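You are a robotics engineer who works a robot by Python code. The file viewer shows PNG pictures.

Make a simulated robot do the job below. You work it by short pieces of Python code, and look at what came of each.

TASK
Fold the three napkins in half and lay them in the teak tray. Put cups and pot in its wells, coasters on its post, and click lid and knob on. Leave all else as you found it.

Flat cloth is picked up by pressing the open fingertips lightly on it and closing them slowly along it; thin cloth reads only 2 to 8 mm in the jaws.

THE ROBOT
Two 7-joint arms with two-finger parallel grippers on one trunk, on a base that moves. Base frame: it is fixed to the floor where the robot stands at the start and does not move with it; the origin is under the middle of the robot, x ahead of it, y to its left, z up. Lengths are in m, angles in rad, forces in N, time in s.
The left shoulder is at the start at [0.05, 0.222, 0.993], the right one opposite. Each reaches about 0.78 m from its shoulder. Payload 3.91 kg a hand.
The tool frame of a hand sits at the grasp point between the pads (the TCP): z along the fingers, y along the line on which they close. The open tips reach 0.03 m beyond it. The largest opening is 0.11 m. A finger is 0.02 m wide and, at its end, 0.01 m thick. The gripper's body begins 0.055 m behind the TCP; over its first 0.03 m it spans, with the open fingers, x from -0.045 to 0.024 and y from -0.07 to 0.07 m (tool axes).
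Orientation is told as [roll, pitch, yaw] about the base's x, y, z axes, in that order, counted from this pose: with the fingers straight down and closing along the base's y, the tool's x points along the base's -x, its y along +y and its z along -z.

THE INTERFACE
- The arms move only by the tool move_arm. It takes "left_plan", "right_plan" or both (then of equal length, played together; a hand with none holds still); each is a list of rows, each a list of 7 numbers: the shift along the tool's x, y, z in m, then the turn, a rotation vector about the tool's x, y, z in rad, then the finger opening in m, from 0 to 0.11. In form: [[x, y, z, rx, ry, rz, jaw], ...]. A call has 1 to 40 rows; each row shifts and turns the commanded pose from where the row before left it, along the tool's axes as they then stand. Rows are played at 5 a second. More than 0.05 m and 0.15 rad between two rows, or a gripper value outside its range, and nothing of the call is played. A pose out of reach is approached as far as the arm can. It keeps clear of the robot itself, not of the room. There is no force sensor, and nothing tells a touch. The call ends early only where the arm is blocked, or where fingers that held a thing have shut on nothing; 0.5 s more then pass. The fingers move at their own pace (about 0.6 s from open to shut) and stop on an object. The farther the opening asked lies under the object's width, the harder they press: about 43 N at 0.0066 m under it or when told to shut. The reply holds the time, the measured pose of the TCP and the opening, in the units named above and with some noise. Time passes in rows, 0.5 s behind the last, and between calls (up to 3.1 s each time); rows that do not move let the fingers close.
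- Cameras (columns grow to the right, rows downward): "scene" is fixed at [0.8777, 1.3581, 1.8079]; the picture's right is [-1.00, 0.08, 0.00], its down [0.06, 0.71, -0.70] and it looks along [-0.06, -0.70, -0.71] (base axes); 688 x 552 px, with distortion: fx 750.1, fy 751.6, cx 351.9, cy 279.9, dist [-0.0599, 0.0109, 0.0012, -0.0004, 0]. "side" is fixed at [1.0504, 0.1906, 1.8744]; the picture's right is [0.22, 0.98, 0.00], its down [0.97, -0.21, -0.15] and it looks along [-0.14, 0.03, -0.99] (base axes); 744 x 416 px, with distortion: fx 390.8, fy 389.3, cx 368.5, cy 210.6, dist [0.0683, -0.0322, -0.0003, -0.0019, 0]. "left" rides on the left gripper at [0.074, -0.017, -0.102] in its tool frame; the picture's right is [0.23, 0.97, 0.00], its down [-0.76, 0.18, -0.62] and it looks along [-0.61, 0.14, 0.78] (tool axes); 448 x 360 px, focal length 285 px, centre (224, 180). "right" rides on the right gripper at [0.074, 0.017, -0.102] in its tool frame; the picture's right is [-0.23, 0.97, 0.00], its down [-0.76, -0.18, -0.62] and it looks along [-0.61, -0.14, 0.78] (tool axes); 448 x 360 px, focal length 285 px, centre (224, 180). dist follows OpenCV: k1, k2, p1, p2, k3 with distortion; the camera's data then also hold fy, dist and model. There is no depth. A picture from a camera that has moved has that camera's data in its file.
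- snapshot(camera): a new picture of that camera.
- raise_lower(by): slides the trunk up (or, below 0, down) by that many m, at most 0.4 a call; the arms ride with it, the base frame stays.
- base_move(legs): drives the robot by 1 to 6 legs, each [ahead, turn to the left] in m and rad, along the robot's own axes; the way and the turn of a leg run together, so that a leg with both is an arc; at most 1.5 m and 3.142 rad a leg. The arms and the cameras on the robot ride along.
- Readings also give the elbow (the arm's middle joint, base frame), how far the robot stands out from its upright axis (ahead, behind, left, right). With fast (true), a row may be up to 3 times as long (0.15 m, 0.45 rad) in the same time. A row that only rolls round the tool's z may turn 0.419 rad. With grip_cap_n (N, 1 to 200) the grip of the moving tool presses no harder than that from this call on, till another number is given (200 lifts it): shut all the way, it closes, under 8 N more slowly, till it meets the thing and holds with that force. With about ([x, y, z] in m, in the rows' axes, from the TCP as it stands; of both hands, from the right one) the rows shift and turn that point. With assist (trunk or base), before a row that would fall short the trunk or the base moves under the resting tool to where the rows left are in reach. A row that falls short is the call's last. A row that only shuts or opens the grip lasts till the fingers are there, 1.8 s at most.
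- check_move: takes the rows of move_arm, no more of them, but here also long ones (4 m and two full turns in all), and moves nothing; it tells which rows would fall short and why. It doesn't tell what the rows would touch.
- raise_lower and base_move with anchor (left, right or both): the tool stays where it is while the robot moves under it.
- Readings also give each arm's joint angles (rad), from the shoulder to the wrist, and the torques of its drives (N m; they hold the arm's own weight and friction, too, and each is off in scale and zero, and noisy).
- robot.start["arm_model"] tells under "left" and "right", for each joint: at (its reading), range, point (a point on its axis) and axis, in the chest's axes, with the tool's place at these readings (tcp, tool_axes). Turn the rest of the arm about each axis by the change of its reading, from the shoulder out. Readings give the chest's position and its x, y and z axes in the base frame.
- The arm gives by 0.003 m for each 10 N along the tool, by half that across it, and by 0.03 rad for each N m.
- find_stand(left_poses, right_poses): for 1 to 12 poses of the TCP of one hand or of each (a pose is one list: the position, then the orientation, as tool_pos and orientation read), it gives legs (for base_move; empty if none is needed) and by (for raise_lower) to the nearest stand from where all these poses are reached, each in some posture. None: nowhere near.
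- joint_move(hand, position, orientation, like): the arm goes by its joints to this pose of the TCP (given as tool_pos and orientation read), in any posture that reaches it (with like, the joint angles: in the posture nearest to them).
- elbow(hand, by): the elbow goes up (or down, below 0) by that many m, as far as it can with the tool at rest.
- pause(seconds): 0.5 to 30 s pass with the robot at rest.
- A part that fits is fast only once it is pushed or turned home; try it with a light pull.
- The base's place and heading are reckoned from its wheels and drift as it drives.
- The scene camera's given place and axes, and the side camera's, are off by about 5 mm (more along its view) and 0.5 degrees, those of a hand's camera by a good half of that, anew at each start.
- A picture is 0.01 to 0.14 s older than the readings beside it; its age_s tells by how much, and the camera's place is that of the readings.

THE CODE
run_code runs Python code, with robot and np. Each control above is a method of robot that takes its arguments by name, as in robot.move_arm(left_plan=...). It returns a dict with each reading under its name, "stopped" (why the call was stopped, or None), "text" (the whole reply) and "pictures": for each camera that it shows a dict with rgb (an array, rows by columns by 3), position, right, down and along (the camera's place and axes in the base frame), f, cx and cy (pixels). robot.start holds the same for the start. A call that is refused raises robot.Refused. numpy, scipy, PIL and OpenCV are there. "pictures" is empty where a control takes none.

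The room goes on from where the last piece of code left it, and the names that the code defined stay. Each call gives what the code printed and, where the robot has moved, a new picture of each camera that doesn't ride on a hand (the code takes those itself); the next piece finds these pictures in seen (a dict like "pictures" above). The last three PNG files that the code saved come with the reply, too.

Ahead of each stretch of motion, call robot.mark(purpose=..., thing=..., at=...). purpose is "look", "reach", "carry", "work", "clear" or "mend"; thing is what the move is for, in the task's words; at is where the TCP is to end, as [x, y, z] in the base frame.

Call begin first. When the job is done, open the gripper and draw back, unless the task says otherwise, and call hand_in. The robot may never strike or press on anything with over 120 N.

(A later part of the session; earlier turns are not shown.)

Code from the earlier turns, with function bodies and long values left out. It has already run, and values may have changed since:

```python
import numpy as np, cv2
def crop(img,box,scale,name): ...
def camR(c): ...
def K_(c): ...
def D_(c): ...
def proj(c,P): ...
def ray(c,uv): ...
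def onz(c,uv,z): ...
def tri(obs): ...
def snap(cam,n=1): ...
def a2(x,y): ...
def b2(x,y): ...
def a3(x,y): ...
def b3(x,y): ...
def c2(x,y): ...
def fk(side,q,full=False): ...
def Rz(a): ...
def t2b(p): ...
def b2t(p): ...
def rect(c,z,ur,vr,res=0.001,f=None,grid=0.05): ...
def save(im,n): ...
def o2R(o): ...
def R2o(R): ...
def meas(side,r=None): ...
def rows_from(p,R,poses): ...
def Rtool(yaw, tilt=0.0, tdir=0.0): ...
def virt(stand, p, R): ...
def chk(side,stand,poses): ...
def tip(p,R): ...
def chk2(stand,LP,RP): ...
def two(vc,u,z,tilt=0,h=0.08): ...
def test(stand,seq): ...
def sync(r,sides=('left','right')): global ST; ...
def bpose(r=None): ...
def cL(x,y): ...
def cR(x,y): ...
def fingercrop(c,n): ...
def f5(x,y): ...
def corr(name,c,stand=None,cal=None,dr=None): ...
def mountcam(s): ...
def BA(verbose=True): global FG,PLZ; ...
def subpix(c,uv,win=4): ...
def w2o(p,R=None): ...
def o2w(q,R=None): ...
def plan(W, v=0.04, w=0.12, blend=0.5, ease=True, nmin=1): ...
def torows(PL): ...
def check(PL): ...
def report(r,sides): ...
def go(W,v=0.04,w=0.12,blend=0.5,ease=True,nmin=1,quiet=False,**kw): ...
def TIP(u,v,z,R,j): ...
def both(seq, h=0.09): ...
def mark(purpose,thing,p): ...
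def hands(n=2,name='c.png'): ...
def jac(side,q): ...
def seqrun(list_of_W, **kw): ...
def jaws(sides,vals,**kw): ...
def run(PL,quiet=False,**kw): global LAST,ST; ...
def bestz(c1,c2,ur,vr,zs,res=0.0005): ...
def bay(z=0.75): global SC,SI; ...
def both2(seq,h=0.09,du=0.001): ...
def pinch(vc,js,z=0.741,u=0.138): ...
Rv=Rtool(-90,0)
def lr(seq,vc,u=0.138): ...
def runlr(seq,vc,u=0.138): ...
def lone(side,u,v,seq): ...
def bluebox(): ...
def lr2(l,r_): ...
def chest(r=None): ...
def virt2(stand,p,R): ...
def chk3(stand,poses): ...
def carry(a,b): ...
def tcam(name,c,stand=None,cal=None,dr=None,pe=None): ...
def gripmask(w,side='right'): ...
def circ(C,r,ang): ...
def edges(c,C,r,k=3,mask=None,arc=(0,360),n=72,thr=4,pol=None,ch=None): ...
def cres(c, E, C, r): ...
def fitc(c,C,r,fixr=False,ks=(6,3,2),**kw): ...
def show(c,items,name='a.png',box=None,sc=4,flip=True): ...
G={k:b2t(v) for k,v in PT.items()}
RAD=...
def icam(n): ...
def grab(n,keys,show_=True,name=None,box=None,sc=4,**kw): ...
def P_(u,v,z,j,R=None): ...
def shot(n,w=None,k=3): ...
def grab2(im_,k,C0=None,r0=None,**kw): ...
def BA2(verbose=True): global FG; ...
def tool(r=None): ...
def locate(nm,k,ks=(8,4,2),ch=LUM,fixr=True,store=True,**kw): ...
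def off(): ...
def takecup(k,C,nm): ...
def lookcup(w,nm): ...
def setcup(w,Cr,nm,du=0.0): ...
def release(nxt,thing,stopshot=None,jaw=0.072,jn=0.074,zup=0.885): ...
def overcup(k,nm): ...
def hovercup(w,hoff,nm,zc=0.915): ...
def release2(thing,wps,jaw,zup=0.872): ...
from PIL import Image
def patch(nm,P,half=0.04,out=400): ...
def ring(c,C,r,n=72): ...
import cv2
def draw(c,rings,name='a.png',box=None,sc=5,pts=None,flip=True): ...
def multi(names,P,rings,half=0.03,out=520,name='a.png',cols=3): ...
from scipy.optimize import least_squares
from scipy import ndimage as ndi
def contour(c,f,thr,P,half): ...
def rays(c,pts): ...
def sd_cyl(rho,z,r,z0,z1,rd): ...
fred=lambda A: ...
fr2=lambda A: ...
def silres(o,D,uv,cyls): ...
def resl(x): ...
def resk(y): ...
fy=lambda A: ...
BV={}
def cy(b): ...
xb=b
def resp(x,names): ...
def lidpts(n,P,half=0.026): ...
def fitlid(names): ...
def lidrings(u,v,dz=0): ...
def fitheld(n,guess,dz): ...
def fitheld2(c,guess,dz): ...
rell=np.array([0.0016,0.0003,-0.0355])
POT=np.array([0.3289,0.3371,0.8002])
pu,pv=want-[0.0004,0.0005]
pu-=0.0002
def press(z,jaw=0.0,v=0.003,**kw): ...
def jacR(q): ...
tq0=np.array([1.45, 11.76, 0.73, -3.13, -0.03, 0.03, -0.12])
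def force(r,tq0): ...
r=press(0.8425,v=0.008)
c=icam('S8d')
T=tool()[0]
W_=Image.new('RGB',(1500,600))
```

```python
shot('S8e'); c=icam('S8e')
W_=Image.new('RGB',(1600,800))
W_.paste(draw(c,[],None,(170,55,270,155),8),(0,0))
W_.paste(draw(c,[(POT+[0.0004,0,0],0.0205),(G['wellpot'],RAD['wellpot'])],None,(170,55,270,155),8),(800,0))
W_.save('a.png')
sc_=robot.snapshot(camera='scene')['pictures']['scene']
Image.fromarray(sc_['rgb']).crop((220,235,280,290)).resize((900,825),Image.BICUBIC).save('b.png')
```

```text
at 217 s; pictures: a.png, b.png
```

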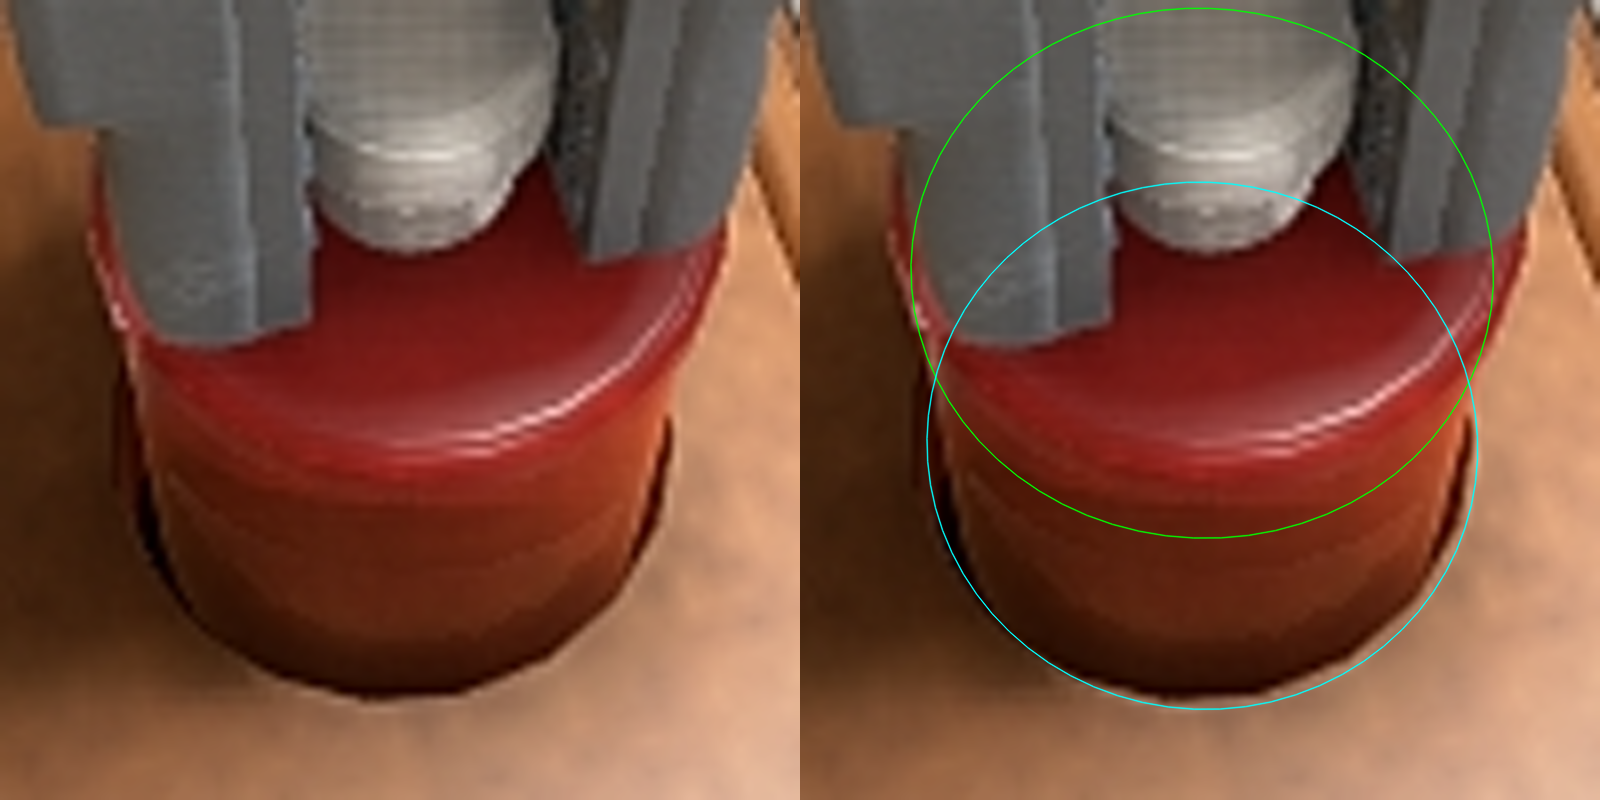

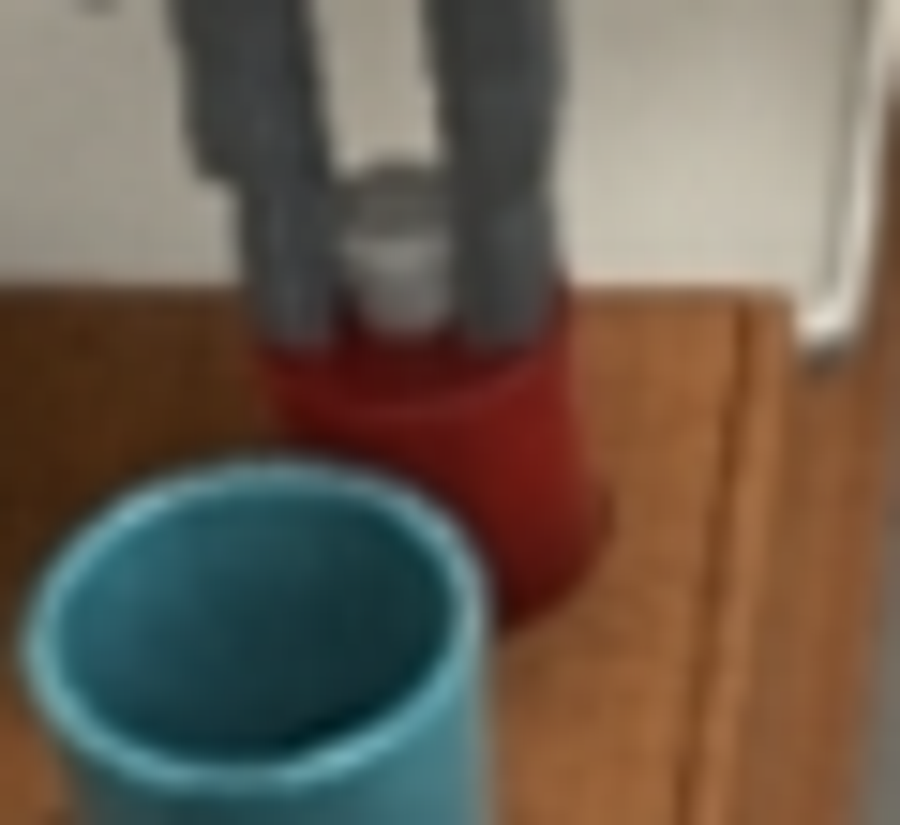

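```python
r=press(0.8348,v=0.004); print('   torque force',force(r,tq0))
shot('S8f')
ku,kv=0.3219-0.0015-0.0006,0.0948-0.0003
mark('clear','lid',[pu,pv,0.856])
r=go({'right':[P_(pu,pv,0.8358,0.038,Rv)]},nmin=2,quiet=True,grip_cap_n=200)
mark('reach','knob',[ku,kv,0.783])
r=go({'right':[P_(pu,pv,0.858,0.038,Rv),P_(pu-0.001,0.29,0.860,0.038,Rv),P_(ku,kv+0.02,0.822,0.038,Rv),P_(ku,kv,0.806,0.038,Rv)]},v=0.035)
print(tool()[0],off())
shot('H12'); c=icam('H12')
def knobrings(u,v,dz=0):
    return [(np.array([u,v,0.7437+dz]),0.010),(np.array([u,v,0.768+dz]),0.0091),(np.array([u,v,0.7635+dz]),0.0127)]
def fitknob(n,guess,dz=0,half=0.02,thr=0.27,tol=0.002):
    c=icam(n); pts=contour(c,fy,thr,[guess[0],guess[1],0.756+dz],half)
    A=c['rgb'].astype(np.float32)
    dark=ndi.maximum_filter(((A.max(2)<110)&(fy(A)<0.1)).astype(np.uint8),5)
    ij=np.round(pts).astype(int); pts=pts[dark[ij[:,1],ij[:,0]]==0]
    o,D=c['position'],rays(c,pts)
    cy_=[(a,z0+dz,z1+dz,rb,rt) for a,z0,z1,rb,rt in cy(xb)]
    D=D[np.abs(silres(o,D,guess,cy_))<tol]
    s=least_squares(lambda x:silres(o,D,x,cy_)*1e3,np.array(guess[:2],float),loss='cauchy',f_scale=0.25,x_scale=1e-3)
    return s.x,len(D),round(float(np.std(s.fun)),2)
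kn,n_,sd=fitknob('H12',[0.3219,0.0948]); print(kn,n_,sd,kn-tool()[0][:2])
draw(c,knobrings(*kn),'a.png',(140,40,310,190),6)
```

```text
right at [0.3277 0.3364 0.8353] err mm [1.  0.1 0.5] rot [ 0.19  0.09 -0.02] jaw 0.0163 q [0.18, 2.222, -1.37, 1.805, -0.675, 0.555, -0.867] tq [0.46, 12.26, 0.86, -3.34, -0.09, 0.06, -0.04]
t 218.3 chest [0.3733, 0.2336, 1.099] stopped None
   cmd z 0.8348 meas [0.3277 0.3364 0.8353]  force ~0 N
   torque force (array([-0.4, -0.2,  1.1]), 1.1)
right at [0.3202 0.0941 0.8059] err mm [ 0.4 -0.4 -0.1] rot [0.19 0.09 0.09] jaw 0.0374 q [0.853, 2.419, -2.225, 1.655, -0.661, 0.572, -1.52] tq [-6.96, 7.23, 1.45, -2.93, -0.02, 0.06, -0.04]
t 221.6 chest [0.3732, 0.2336, 1.099] stopped None
[0.32017514 0.09408956 0.8059    ] [ 3.75139464e-04 -4.10437141e-04 -1.00000000e-04]
[0.32200501 0.09422074] 163 0.46 [0.00182987 0.00013118]
at 222 s; pictures: scene, side, a.png
```

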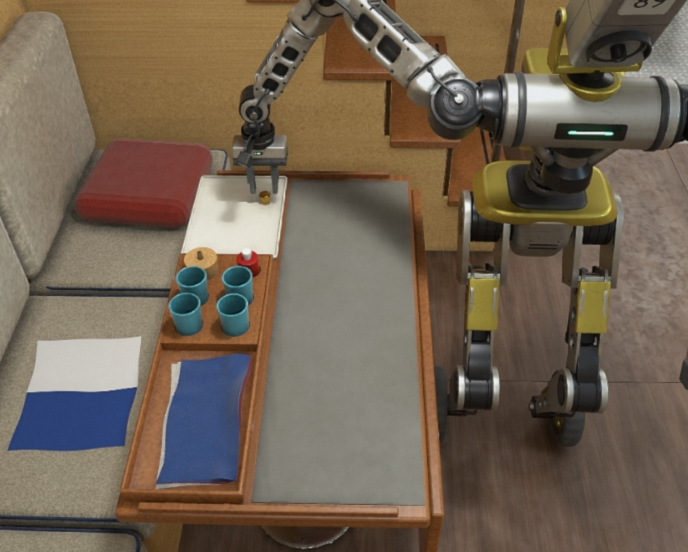

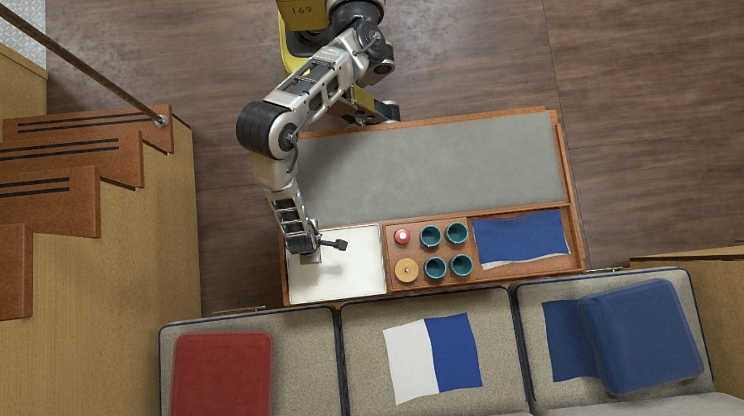

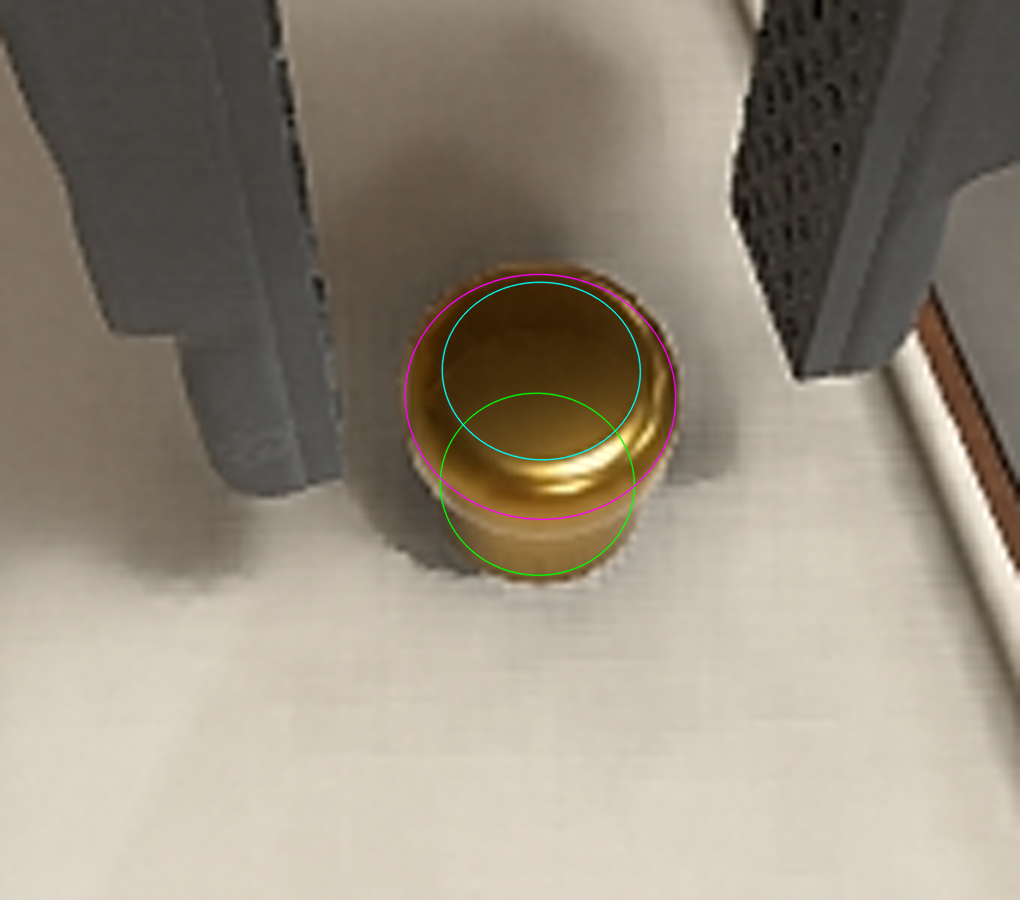

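```python
ku,kv=0.3220-0.0015-0.0006,0.0945-0.0002
r=go({'right':[P_(ku,kv,0.7825,0.038,Rv)]},v=0.015)
print(tool()[0],off())
shot('T9a')
kn,n_,sd=fitknob('T9a',[0.3220,0.0945]); d=kn-tool()[0][:2]; print(kn,n_,sd,d)
c=icam('T9a')
if n_>60 and abs(d[0]-0.0015)<0.0015 and abs(d[1])<0.0015 and off()[2]<0.0012:
    r=jaws(('right',),[0.0],grip_cap_n=40)
    print(tool()[0],off()); shot('T9b'); c=icam('T9b')
    kn,n_,sd=fitknob('T9b',kn); d=kn-tool()[0][:2]; print(kn,n_,sd,d)
W_=Image.new('RGB',(1600,800))
W_.paste(draw(icam('T9a'),knobrings(*kn),None,(170,75,270,175),8),(0,0))
W_.paste(draw(c,knobrings(*kn),None,(170,75,270,175),8),(800,0))
W_.save('a.png')
```

```text
right at [0.3208 0.0949 0.7824] err mm [ 0.9  0.6 -0.1] rot [0.13 0.1  0.09] jaw 0.0374 q [0.908, 2.367, -2.285, 1.623, -0.665, 0.529, -1.513] tq [-6.36, 7.63, 0.92, -3.1, 0.0, 0.14, -0.11]
t 222.5 chest [0.3733, 0.2336, 1.099] stopped None
[0.32077389 0.09487792 0.7824    ] [ 8.73885303e-04  5.77917741e-04 -1.00000000e-04]
[0.32186464 0.09441822] 147 0.49 [ 0.00109076 -0.00045969]
right at [0.3208 0.095  0.7825] err mm [0.9 0.7 0. ] rot [ 0.11 -0.02  0.09] jaw 0.0242 q [0.908, 2.367, -2.285, 1.623, -0.665, 0.529, -1.513] tq [-6.62, 7.88, 0.84, -3.01, 0.0, 0.2, -0.07]
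t 223.1 chest [0.3732, 0.2336, 1.099] stopped None
[0.32076034 0.094977   0.7825    ] [8.60341800e-04 6.76996364e-04 1.11022302e-16]
[0.32220631 0.09461595] 105 0.46 [ 0.00144596 -0.00036105]
at 223 s; pictures: scene, side, a.png
```

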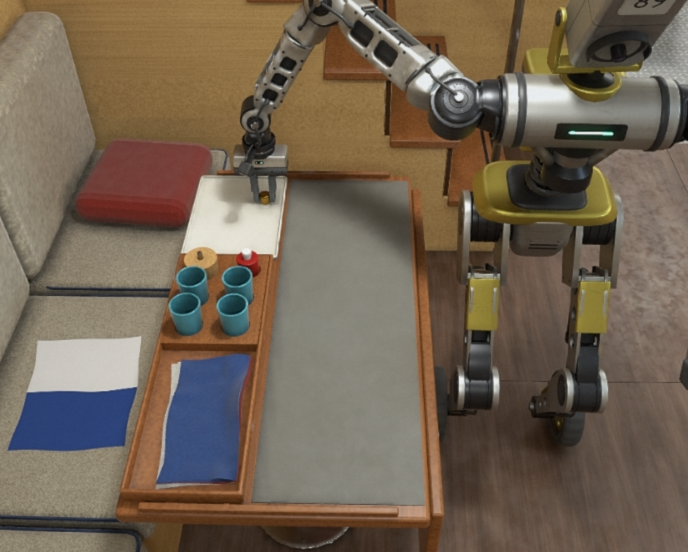

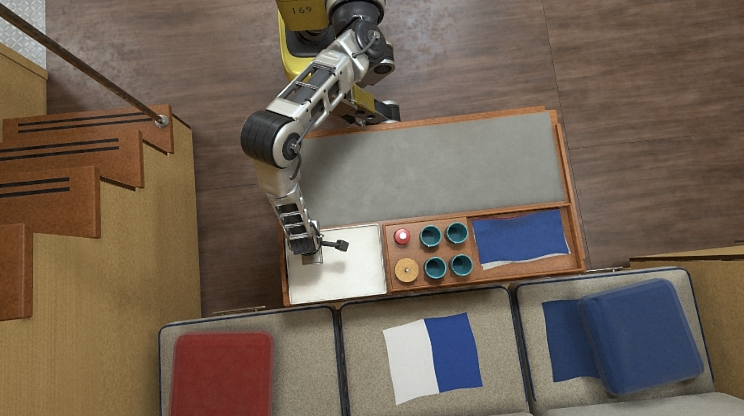

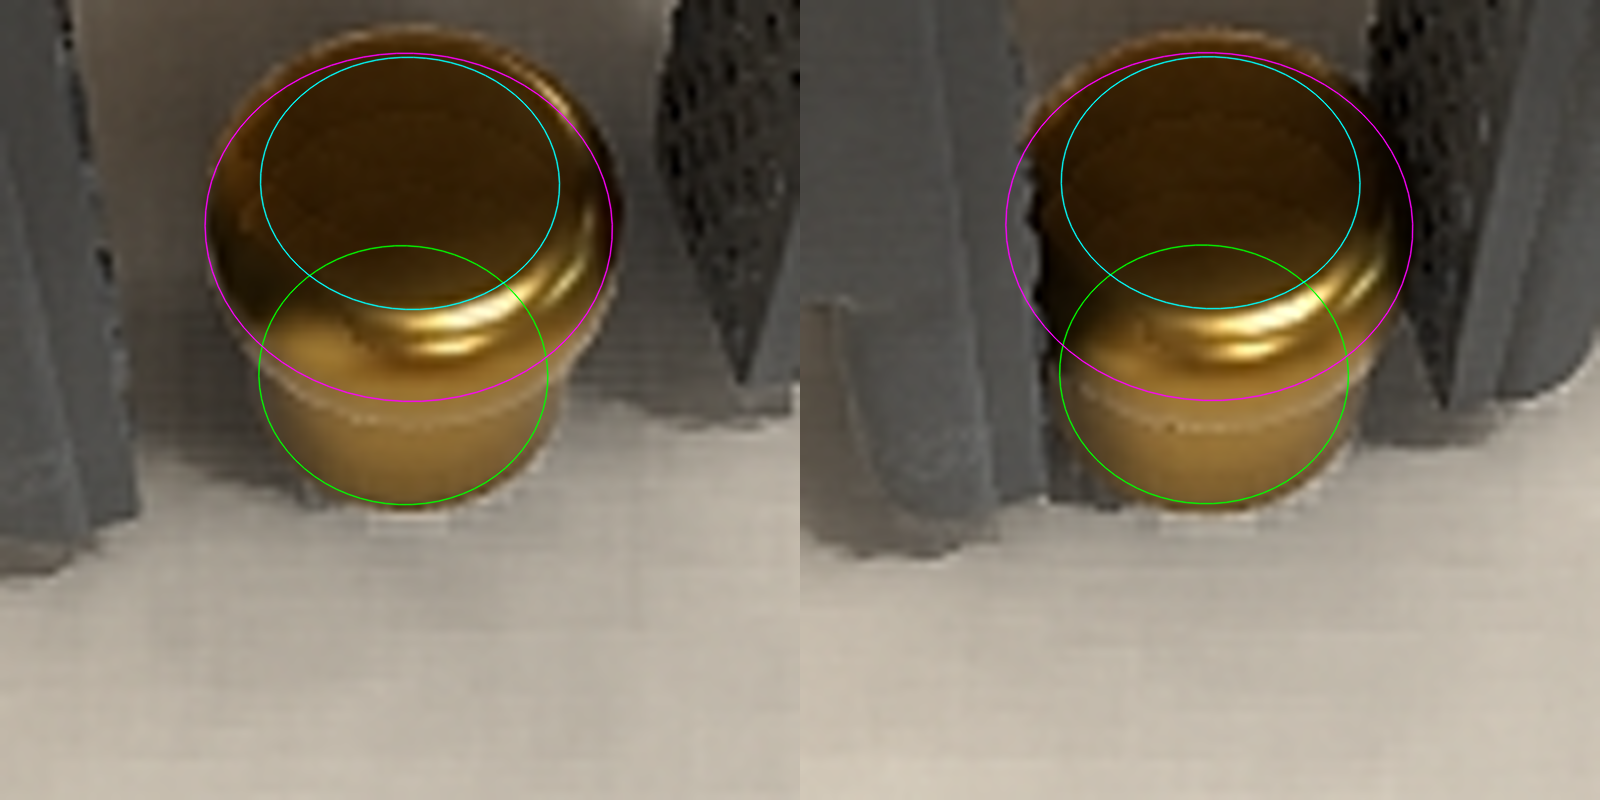

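```python
for n in ['H12','T9a']:
    c=icam(n); pts=contour(c,fy,0.27,[0.322,0.095,0.756],0.02)
    A=c['rgb'].astype(np.float32)
    dark=ndi.maximum_filter(((A.max(2)<70)&(fy(A)<0.15)).astype(np.uint8),5)
    ij=np.round(pts).astype(int); pts=pts[dark[ij[:,1],ij[:,0]]==0]
    BV[n]=(c['position'],rays(c,pts),pts)
for zb in (0.7437,0.7447):
  b=np.array([0.3219,0.0948,0.013,0.756,0.768,0.0105,0.004,0.004])
  cy2=lambda b:[(b[2],b[3],b[4],b[6],b[7]),(b[5],zb,b[3]+0.002,0.0002,0.0002)]
  for thr,fs in ((0.002,0.5),(0.0012,0.25)):
    BD={n:(o,D[np.abs(silres(o,D,b[:2],cy2(b)))<thr]) for n,(o,D,_) in BV.items()}
    s=least_squares(lambda b:np.concatenate([silres(o,D,b[:2],cy2(b)) for o,D in BD.values()])*1e3,b,loss='cauchy',f_scale=fs,x_scale=1e-3,bounds=([0,0,0.012,0.752,0.76,0.009,0.001,0.001],[1,1,0.014,0.76,0.772,0.012,0.006,0.006])); b=s.x
  print(zb,np.round(b,4),(np.abs(s.fun)<0.4).sum(),len(s.fun),np.std(s.fun[np.abs(s.fun)<0.5]))
  for n in ['H12','T9a','H10','T5b','H8']:
    o,D=BD[n]
    s2=least_squares(lambda x:(silres(o,D,x[:2],cy2(b))-x[2])*1e3,np.r_[b[:2],0],loss='cauchy',f_scale=0.25,x_scale=1e-3); print('   ',n,np.round(s2.x,4),len(D))
# shift of the knob in the picture on closing
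A=icam('T9a')['rgb'].astype(np.float32)[80:145,205:235]; B=icam('T9b')['rgb'].astype(np.float32)[80:145,205:235]
wm=np.eye(2,3,dtype=np.float32)
cc,wm=cv2.findTransformECC(fy(A),fy(B),wm,cv2.MOTION_TRANSLATION); print(cc,wm[:,2])
```

```text
0.7437 [0.3221 0.0948 0.0126 0.7573 0.767  0.0101 0.006  0.0014] 1465 1876 0.22039664445830517
    H12 [3.221e-01 9.450e-02 1.000e-04] 158
    T9a [3.22e-01 9.47e-02 1.00e-04] 112
    H10 [ 0.3219  0.0947 -0.    ] 110
    T5b [ 0.322   0.0949 -0.    ] 229
    H8 [ 3.222e-01  9.450e-02 -1.000e-04] 148
0.7447 [0.3222 0.0949 0.0126 0.7577 0.7669 0.0104 0.006  0.001 ] 1363 1839 0.23738234417807205
    H12 [3.222e-01 9.460e-02 1.000e-04] 154
    T9a [3.22e-01 9.48e-02 1.00e-04] 106
    H10 [ 3.22e-01  9.52e-02 -1.00e-04] 110
    T5b [ 0.3221  0.095  -0.    ] 221
    H8 [ 3.223e-01  9.450e-02 -1.000e-04] 143
0.9936099987309283 [ 0.40472248 -0.44324714]
at 223 s; pictures: none, as the robot has not moved
```

```python
relk=np.array([0.0015,0.0001,-0.038])
mark('carry','knob',[0.4191,0.3369,0.845])
r=go({'right':[P_(ku,kv,0.806,0.0,Rv),P_(0.400,0.24,0.860,0.0,Rv),P_(0.4186,0.295,0.862,0.0,Rv),P_(0.4186,0.315,0.861,0.0,Rv)]},v=0.035)
print(tool()[0],off())
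shot('Q3'); c=icam('Q3'); T=tool()[0]
pt=np.array([0.4206,0.3369,0.8173])
Cp,rp,E,sd=fitc(c,pt,0.004,fixr=True,ks=(4,2,2)); print('post',np.round(Cp,4),len(E),sd)
Cc,rc,E,sd=fitc(c,np.array([0.4207,0.337,0.8014]),0.03186,fixr=True,ks=(4,2,2)); print('coaster',np.round(Cc,4),len(E),sd)
draw(c,knobrings(T[0]+relk[0],T[1]+relk[1],T[2]-0.7825)+[(Cp,0.004),(np.r_[Cp[:2],0.8014],0.005)],'a.png',(150,20,290,180),7)
```

```text
right at [0.4195 0.316  0.8609] err mm [ 0.9  1.  -0.1] rot [ 0.13  0.1  -0.02] jaw 0.0242 q [0.401, 2.103, -1.457, 1.375, -0.668, 0.878, -1.059] tq [0.6, 13.94, 1.54, -4.11, 0.05, 0.08, -0.14]
t 225.3 chest [0.3733, 0.2337, 1.099] stopped None
[0.41953738 0.31599124 0.8609    ] [ 9.37379568e-04  9.91242081e-04 -1.00000000e-04]
post [0.4208 0.3373 0.8173] 72 0.1889285665686866
coaster [0.421  0.3374 0.8014] 59 0.1980004754408424
at 225 s; pictures: scene, side, a.png
```

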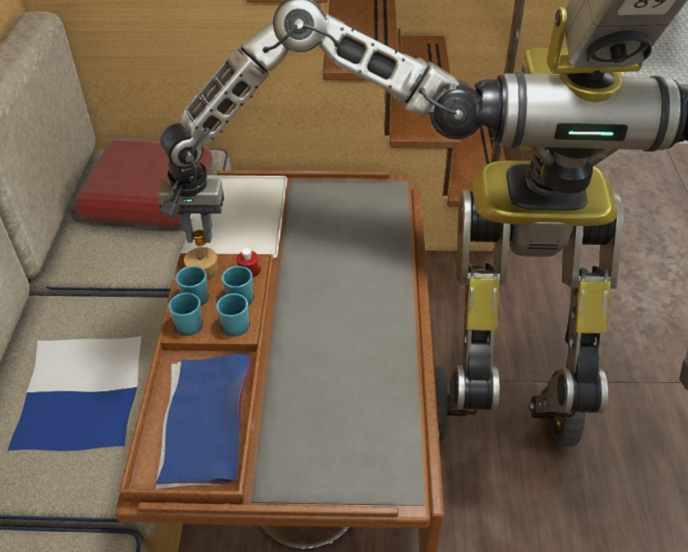

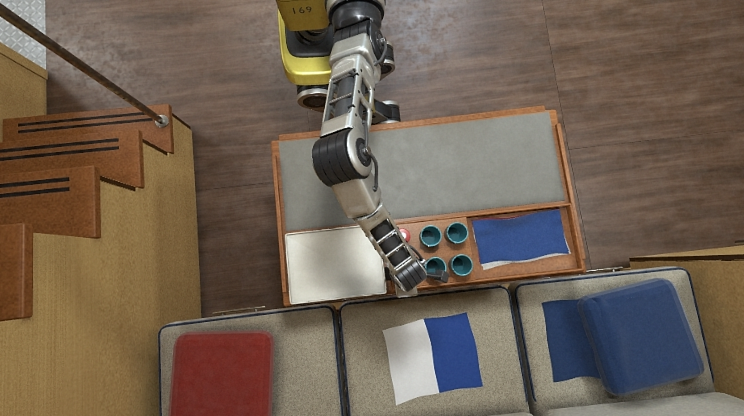

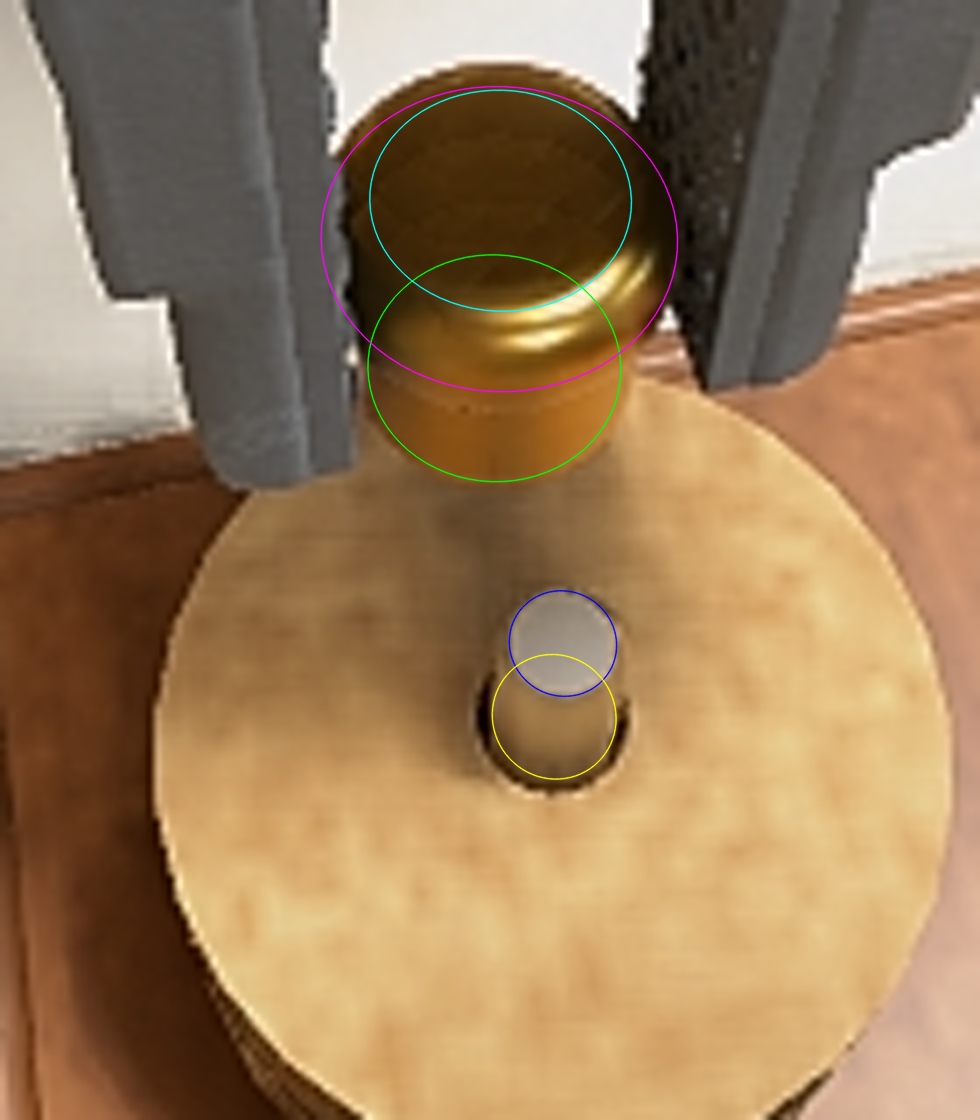

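```python
relk=np.array([0.0014,0.0002,-0.038])
POST=np.array([0.4208,0.3372,0.8173])
want=POST[:2]-relk[:2]
pu,pv=want-[0.0007,0.0005]
r=go({'right':[P_(pu,pv-0.003,0.861,0.0,Rv),P_(pu,pv,0.858,0.0,Rv)]},v=0.012)
T=tool()[0]; print(T,off(),'err to want mm',np.round((T[:2]-want)*1e3,2))
tq0=np.array(r['right_joint torques'])
shot('P9'); c=icam('P9'); T=tool()[0]
Cc,rc,E,sd=fitc(c,np.array([0.4207,0.337,0.8014]),0.03186,fixr=True,ks=(4,2,2),arc=(-20,200)); print('coaster',np.round(Cc,4),len(E),sd)
draw(c,[(np.array([T[0]+relk[0],T[1]+relk[1],T[2]-0.038]),0.0104),(POST,0.004),(np.r_[POST[:2],0.8014],0.005),(Cc,0.03186)],'a.png',(150,30,290,180),7)
```

```text
right at [0.4191 0.3367 0.8583] err mm [0.4 0.2 0.3] rot [0.13 0.1  0.09] jaw 0.0242 q [0.36, 2.073, -1.386, 1.361, -0.693, 0.887, -1.007] tq [1.17, 13.35, 1.65, -4.7, 0.11, 0.04, -0.12]
t 226.4 chest [0.3733, 0.2336, 1.099] stopped None
[0.4191253  0.33672648 0.8583    ] [0.0004253  0.00022648 0.0003    ] err to want mm [-0.27 -0.27]
coaster [0.4207 0.3368 0.8014] 40 0.1135140383867839
at 226 s; pictures: scene, side, a.png
```

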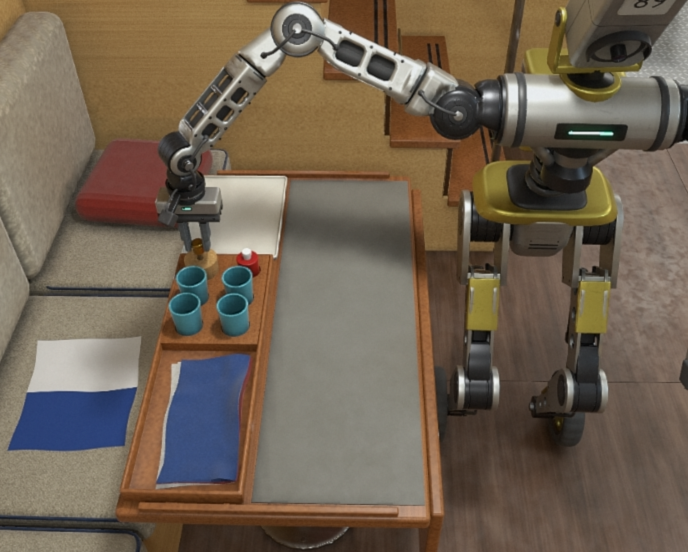

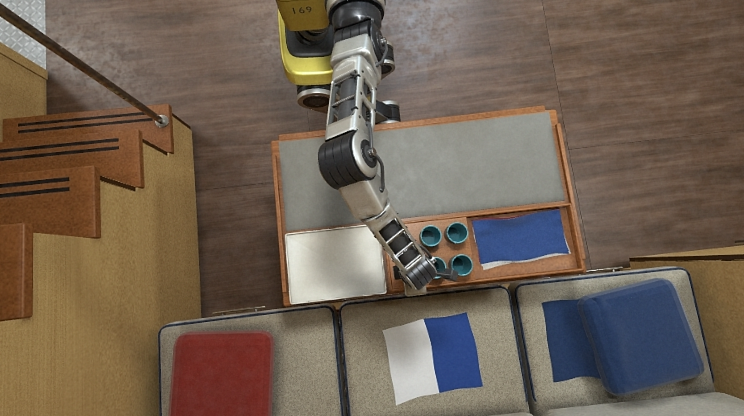

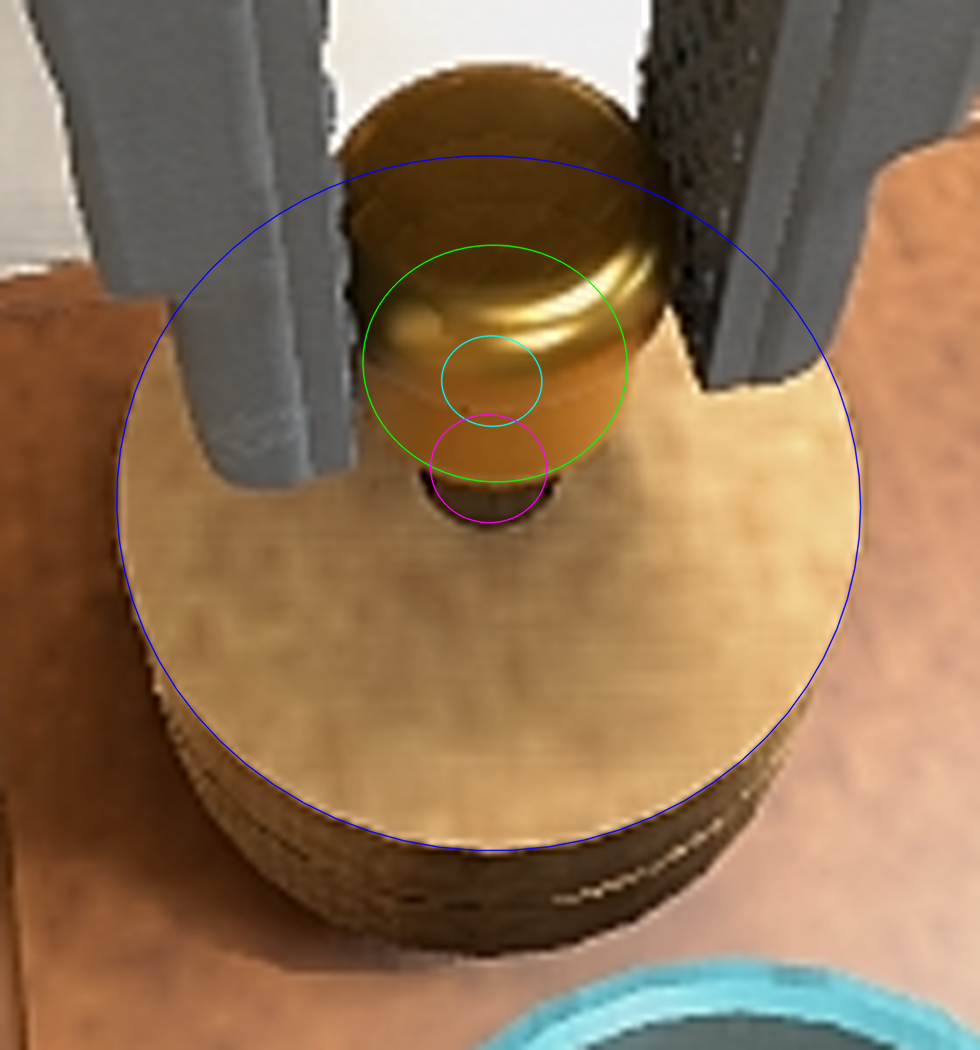

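```python
mark('work','knob',[0.4191,0.3367,0.843])
log=[]
for z in (0.8515,0.846,0.841):
    r=press(z); print('   torque force',force(r,tq0))
    if off()[2]>0.0025: break
shot('S9a'); c=icam('S9a'); T=tool()[0]
draw(c,[(np.array([T[0]+relk[0],T[1]+relk[1],T[2]-0.038]),0.0104),(POST,0.004),(np.r_[POST[:2],0.8014],0.005),(Cc,0.03186)],'a.png',(150,30,290,180),7)
```

```text
right at [0.4193 0.3371 0.8511] err mm [ 0.6  0.6 -0.4] rot [0.19 0.09 0.09] jaw 0.0242 q [0.36, 2.056, -1.393, 1.354, -0.695, 0.874, -1.007] tq [0.6, 13.67, 1.74, -4.2, 0.0, 0.04, -0.07]
t 227.5 chest [0.3733, 0.2336, 1.099] stopped None
   cmd z 0.8515 meas [0.4193 0.3371 0.8511]  force ~-3 N
   torque force (array([-0.4, -0.1, -0.1]), -0.1)
right at [0.4193 0.3368 0.8457] err mm [ 0.6  0.3 -0.3] rot [ 0.13  0.1  -0.02] jaw 0.0242 q [0.36, 2.046, -1.4, 1.351, -0.695, 0.864, -1.009] tq [1.16, 13.87, 1.78, -4.06, -0.01, 0.07, -0.12]
t 228.4 chest [0.3733, 0.2336, 1.099] stopped None
   cmd z 0.8460 meas [0.4193 0.3368 0.8457]  force ~-3 N
   torque force (array([-0.4,  0. ,  0.4]), 0.2)
right at [0.4194 0.3368 0.8446] err mm [0.7 0.3 3.6] rot [ 0.17 -0.02 -0.02] jaw 0.0242 q [0.361, 2.04, -1.401, 1.347, -0.695, 0.86, -1.009] tq [0.7, 11.06, 0.65, -3.5, -0.04, -0.14, -0.13]
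t 229.1 chest [0.3727, 0.2336, 1.0991] stopped None
   cmd z 0.8410 meas [0.4194 0.3368 0.8446]  force ~10 N
   torque force (array([-0.2, -1.2, -6.6]), -5.7)
at 229 s; pictures: scene, side, a.png
```

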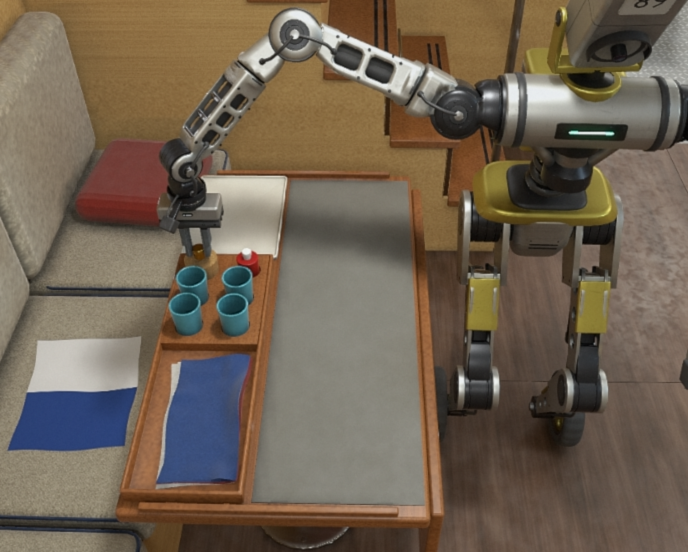

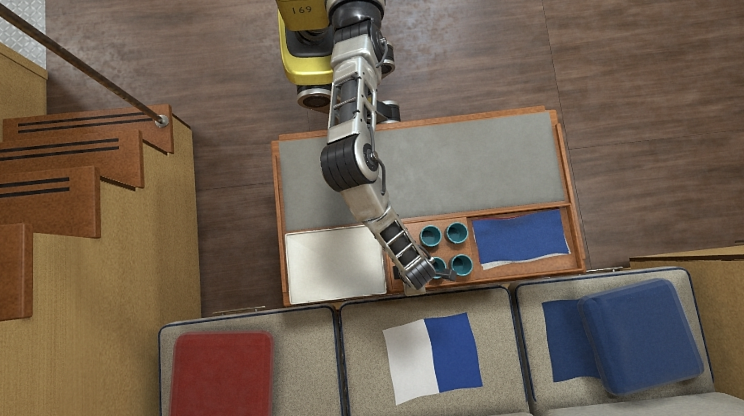

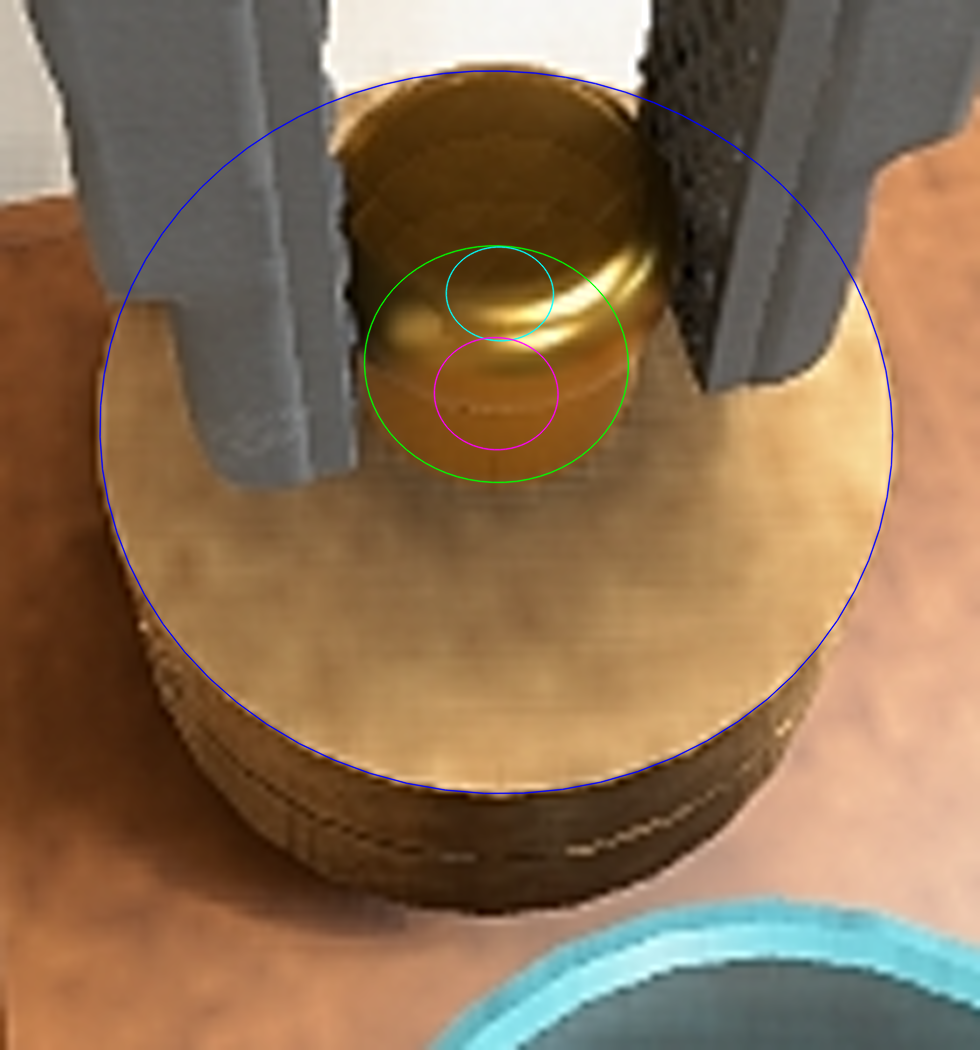

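```python
for i,z in enumerate((0.835,0.829)):
    r=press(z); print('   torque force',force(r,tq0), r['chest axes'][2])
    shot('S9b%d'%i)
c=icam('S9b1'); T=tool()[0]
W_=Image.new('RGB',(1680,900))
for i,n in enumerate(['S9a','S9b0','S9b1']):
    W_.paste(draw(icam(n),[(Cc,0.03186)],None,(150,30,290,180),4),(560*i,0))
W_.crop((0,0,1680,600)).save('a.png')
for n in ['S9a','S9b0','S9b1']:
    print(n,[np.round(x,4) if i==0 else (round(x,5) if i!=2 else len(x)) for i,x in enumerate(fitc(icam(n),np.array([0.4207,0.337,0.8014]),0.03186,fixr=False,ks=(4,2,2),arc=(-10,190)))])
```

```text
right at [0.4194 0.3367 0.8445] err mm [0.7 0.2 9.5] rot [ 0.15 -0.14 -0.02] jaw 0.0242 q [0.361, 2.037, -1.405, 1.342, -0.693, 0.86, -1.011] tq [-0.12, 7.02, -0.67, -2.45, -0.18, -0.53, -0.12]
t 230.0 chest [0.3715, 0.2336, 1.0992] stopped None
   cmd z 0.8350 meas [0.4194 0.3367 0.8445]  force ~30 N
   torque force (array([  0.1,  -3.5, -17. ]), -14.2) [-0.0022, 0.0, 1.0]
right at [0.4194 0.3367 0.8442] err mm [ 0.7  0.2 15.2] rot [ 0.24 -0.32 -0.14] jaw 0.0242 q [0.361, 2.033, -1.407, 1.339, -0.691, 0.857, -1.011] tq [-1.33, 2.83, -2.19, -1.19, -0.35, -0.98, -0.04]
t 231.0 chest [0.3703, 0.2336, 1.0992] stopped None
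   cmd z 0.8290 meas [0.4194 0.3367 0.8442]  force ~49 N
   torque force (array([  0.4,  -6.1, -28.4]), -23.4) [-0.0036, 0.0, 1.0]
S9a [array([0.4208, 0.3366, 0.8014]), np.float64(0.03206), 38, 0.15167]
S9b0 [array([0.4208, 0.3365, 0.8014]), np.float64(0.03209), 36, 0.14001]
S9b1 [array([0.4208, 0.3367, 0.8014]), np.float64(0.03196), 36, 0.15035]
at 231 s; pictures: scene, side, a.png
```

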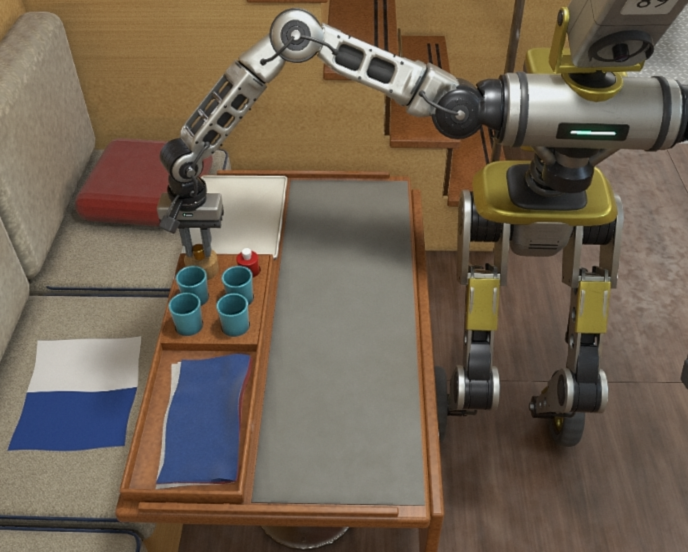

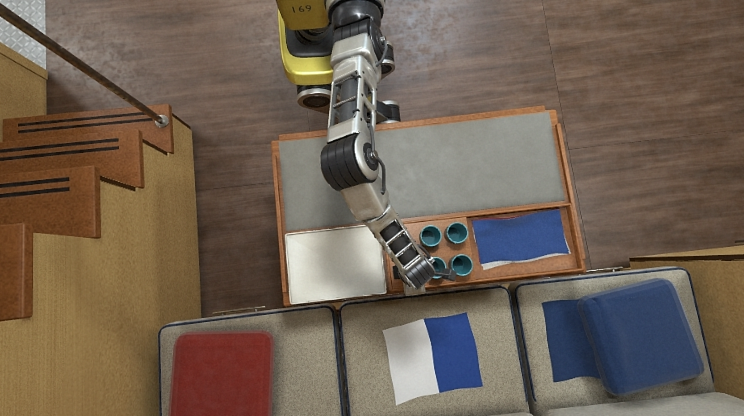

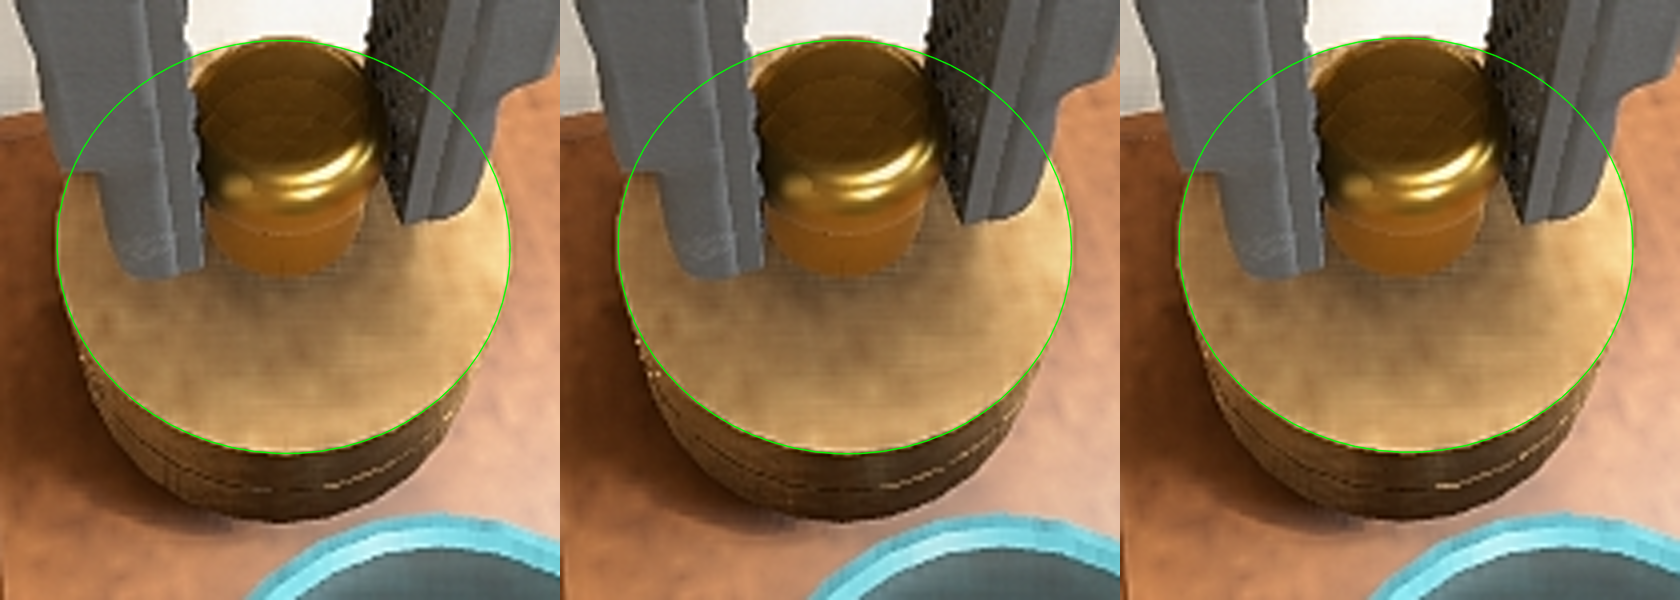

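```python
for i,z in enumerate((0.8245,0.8205)):
    r=press(z); print('   torque force',force(r,tq0), r['chest axes'][2])
    shot('S9c%d'%i)
    if tool()[0][2]<0.8437: break
W_=Image.new('RGB',(1680,600))
for j,n in enumerate(['S9b1','S9c0','S9c%d'%i]):
    W_.paste(draw(icam(n),[(Cc,0.03186)],None,(150,30,290,180),4),(560*j,0))
W_.save('a.png')
```

```text
right at [0.4193 0.3368 0.84  ] err mm [ 0.6  0.3 15.5] rot [ 0.34 -0.45 -0.14] jaw 0.0242 q [0.361, 2.023, -1.412, 1.337, -0.693, 0.846, -1.011] tq [-1.71, 3.1, -2.01, -1.05, -0.39, -1.14, -0.07]
t 231.7 chest [0.3702, 0.2335, 1.0991] stopped None
   cmd z 0.8245 meas [0.4193 0.3368 0.84  ]  force ~50 N
   torque force (array([  0.7,  -6.9, -28.8]), -23.0) [-0.0038, -0.0001, 1.0]
at 232 s; pictures: scene, side, a.png
```

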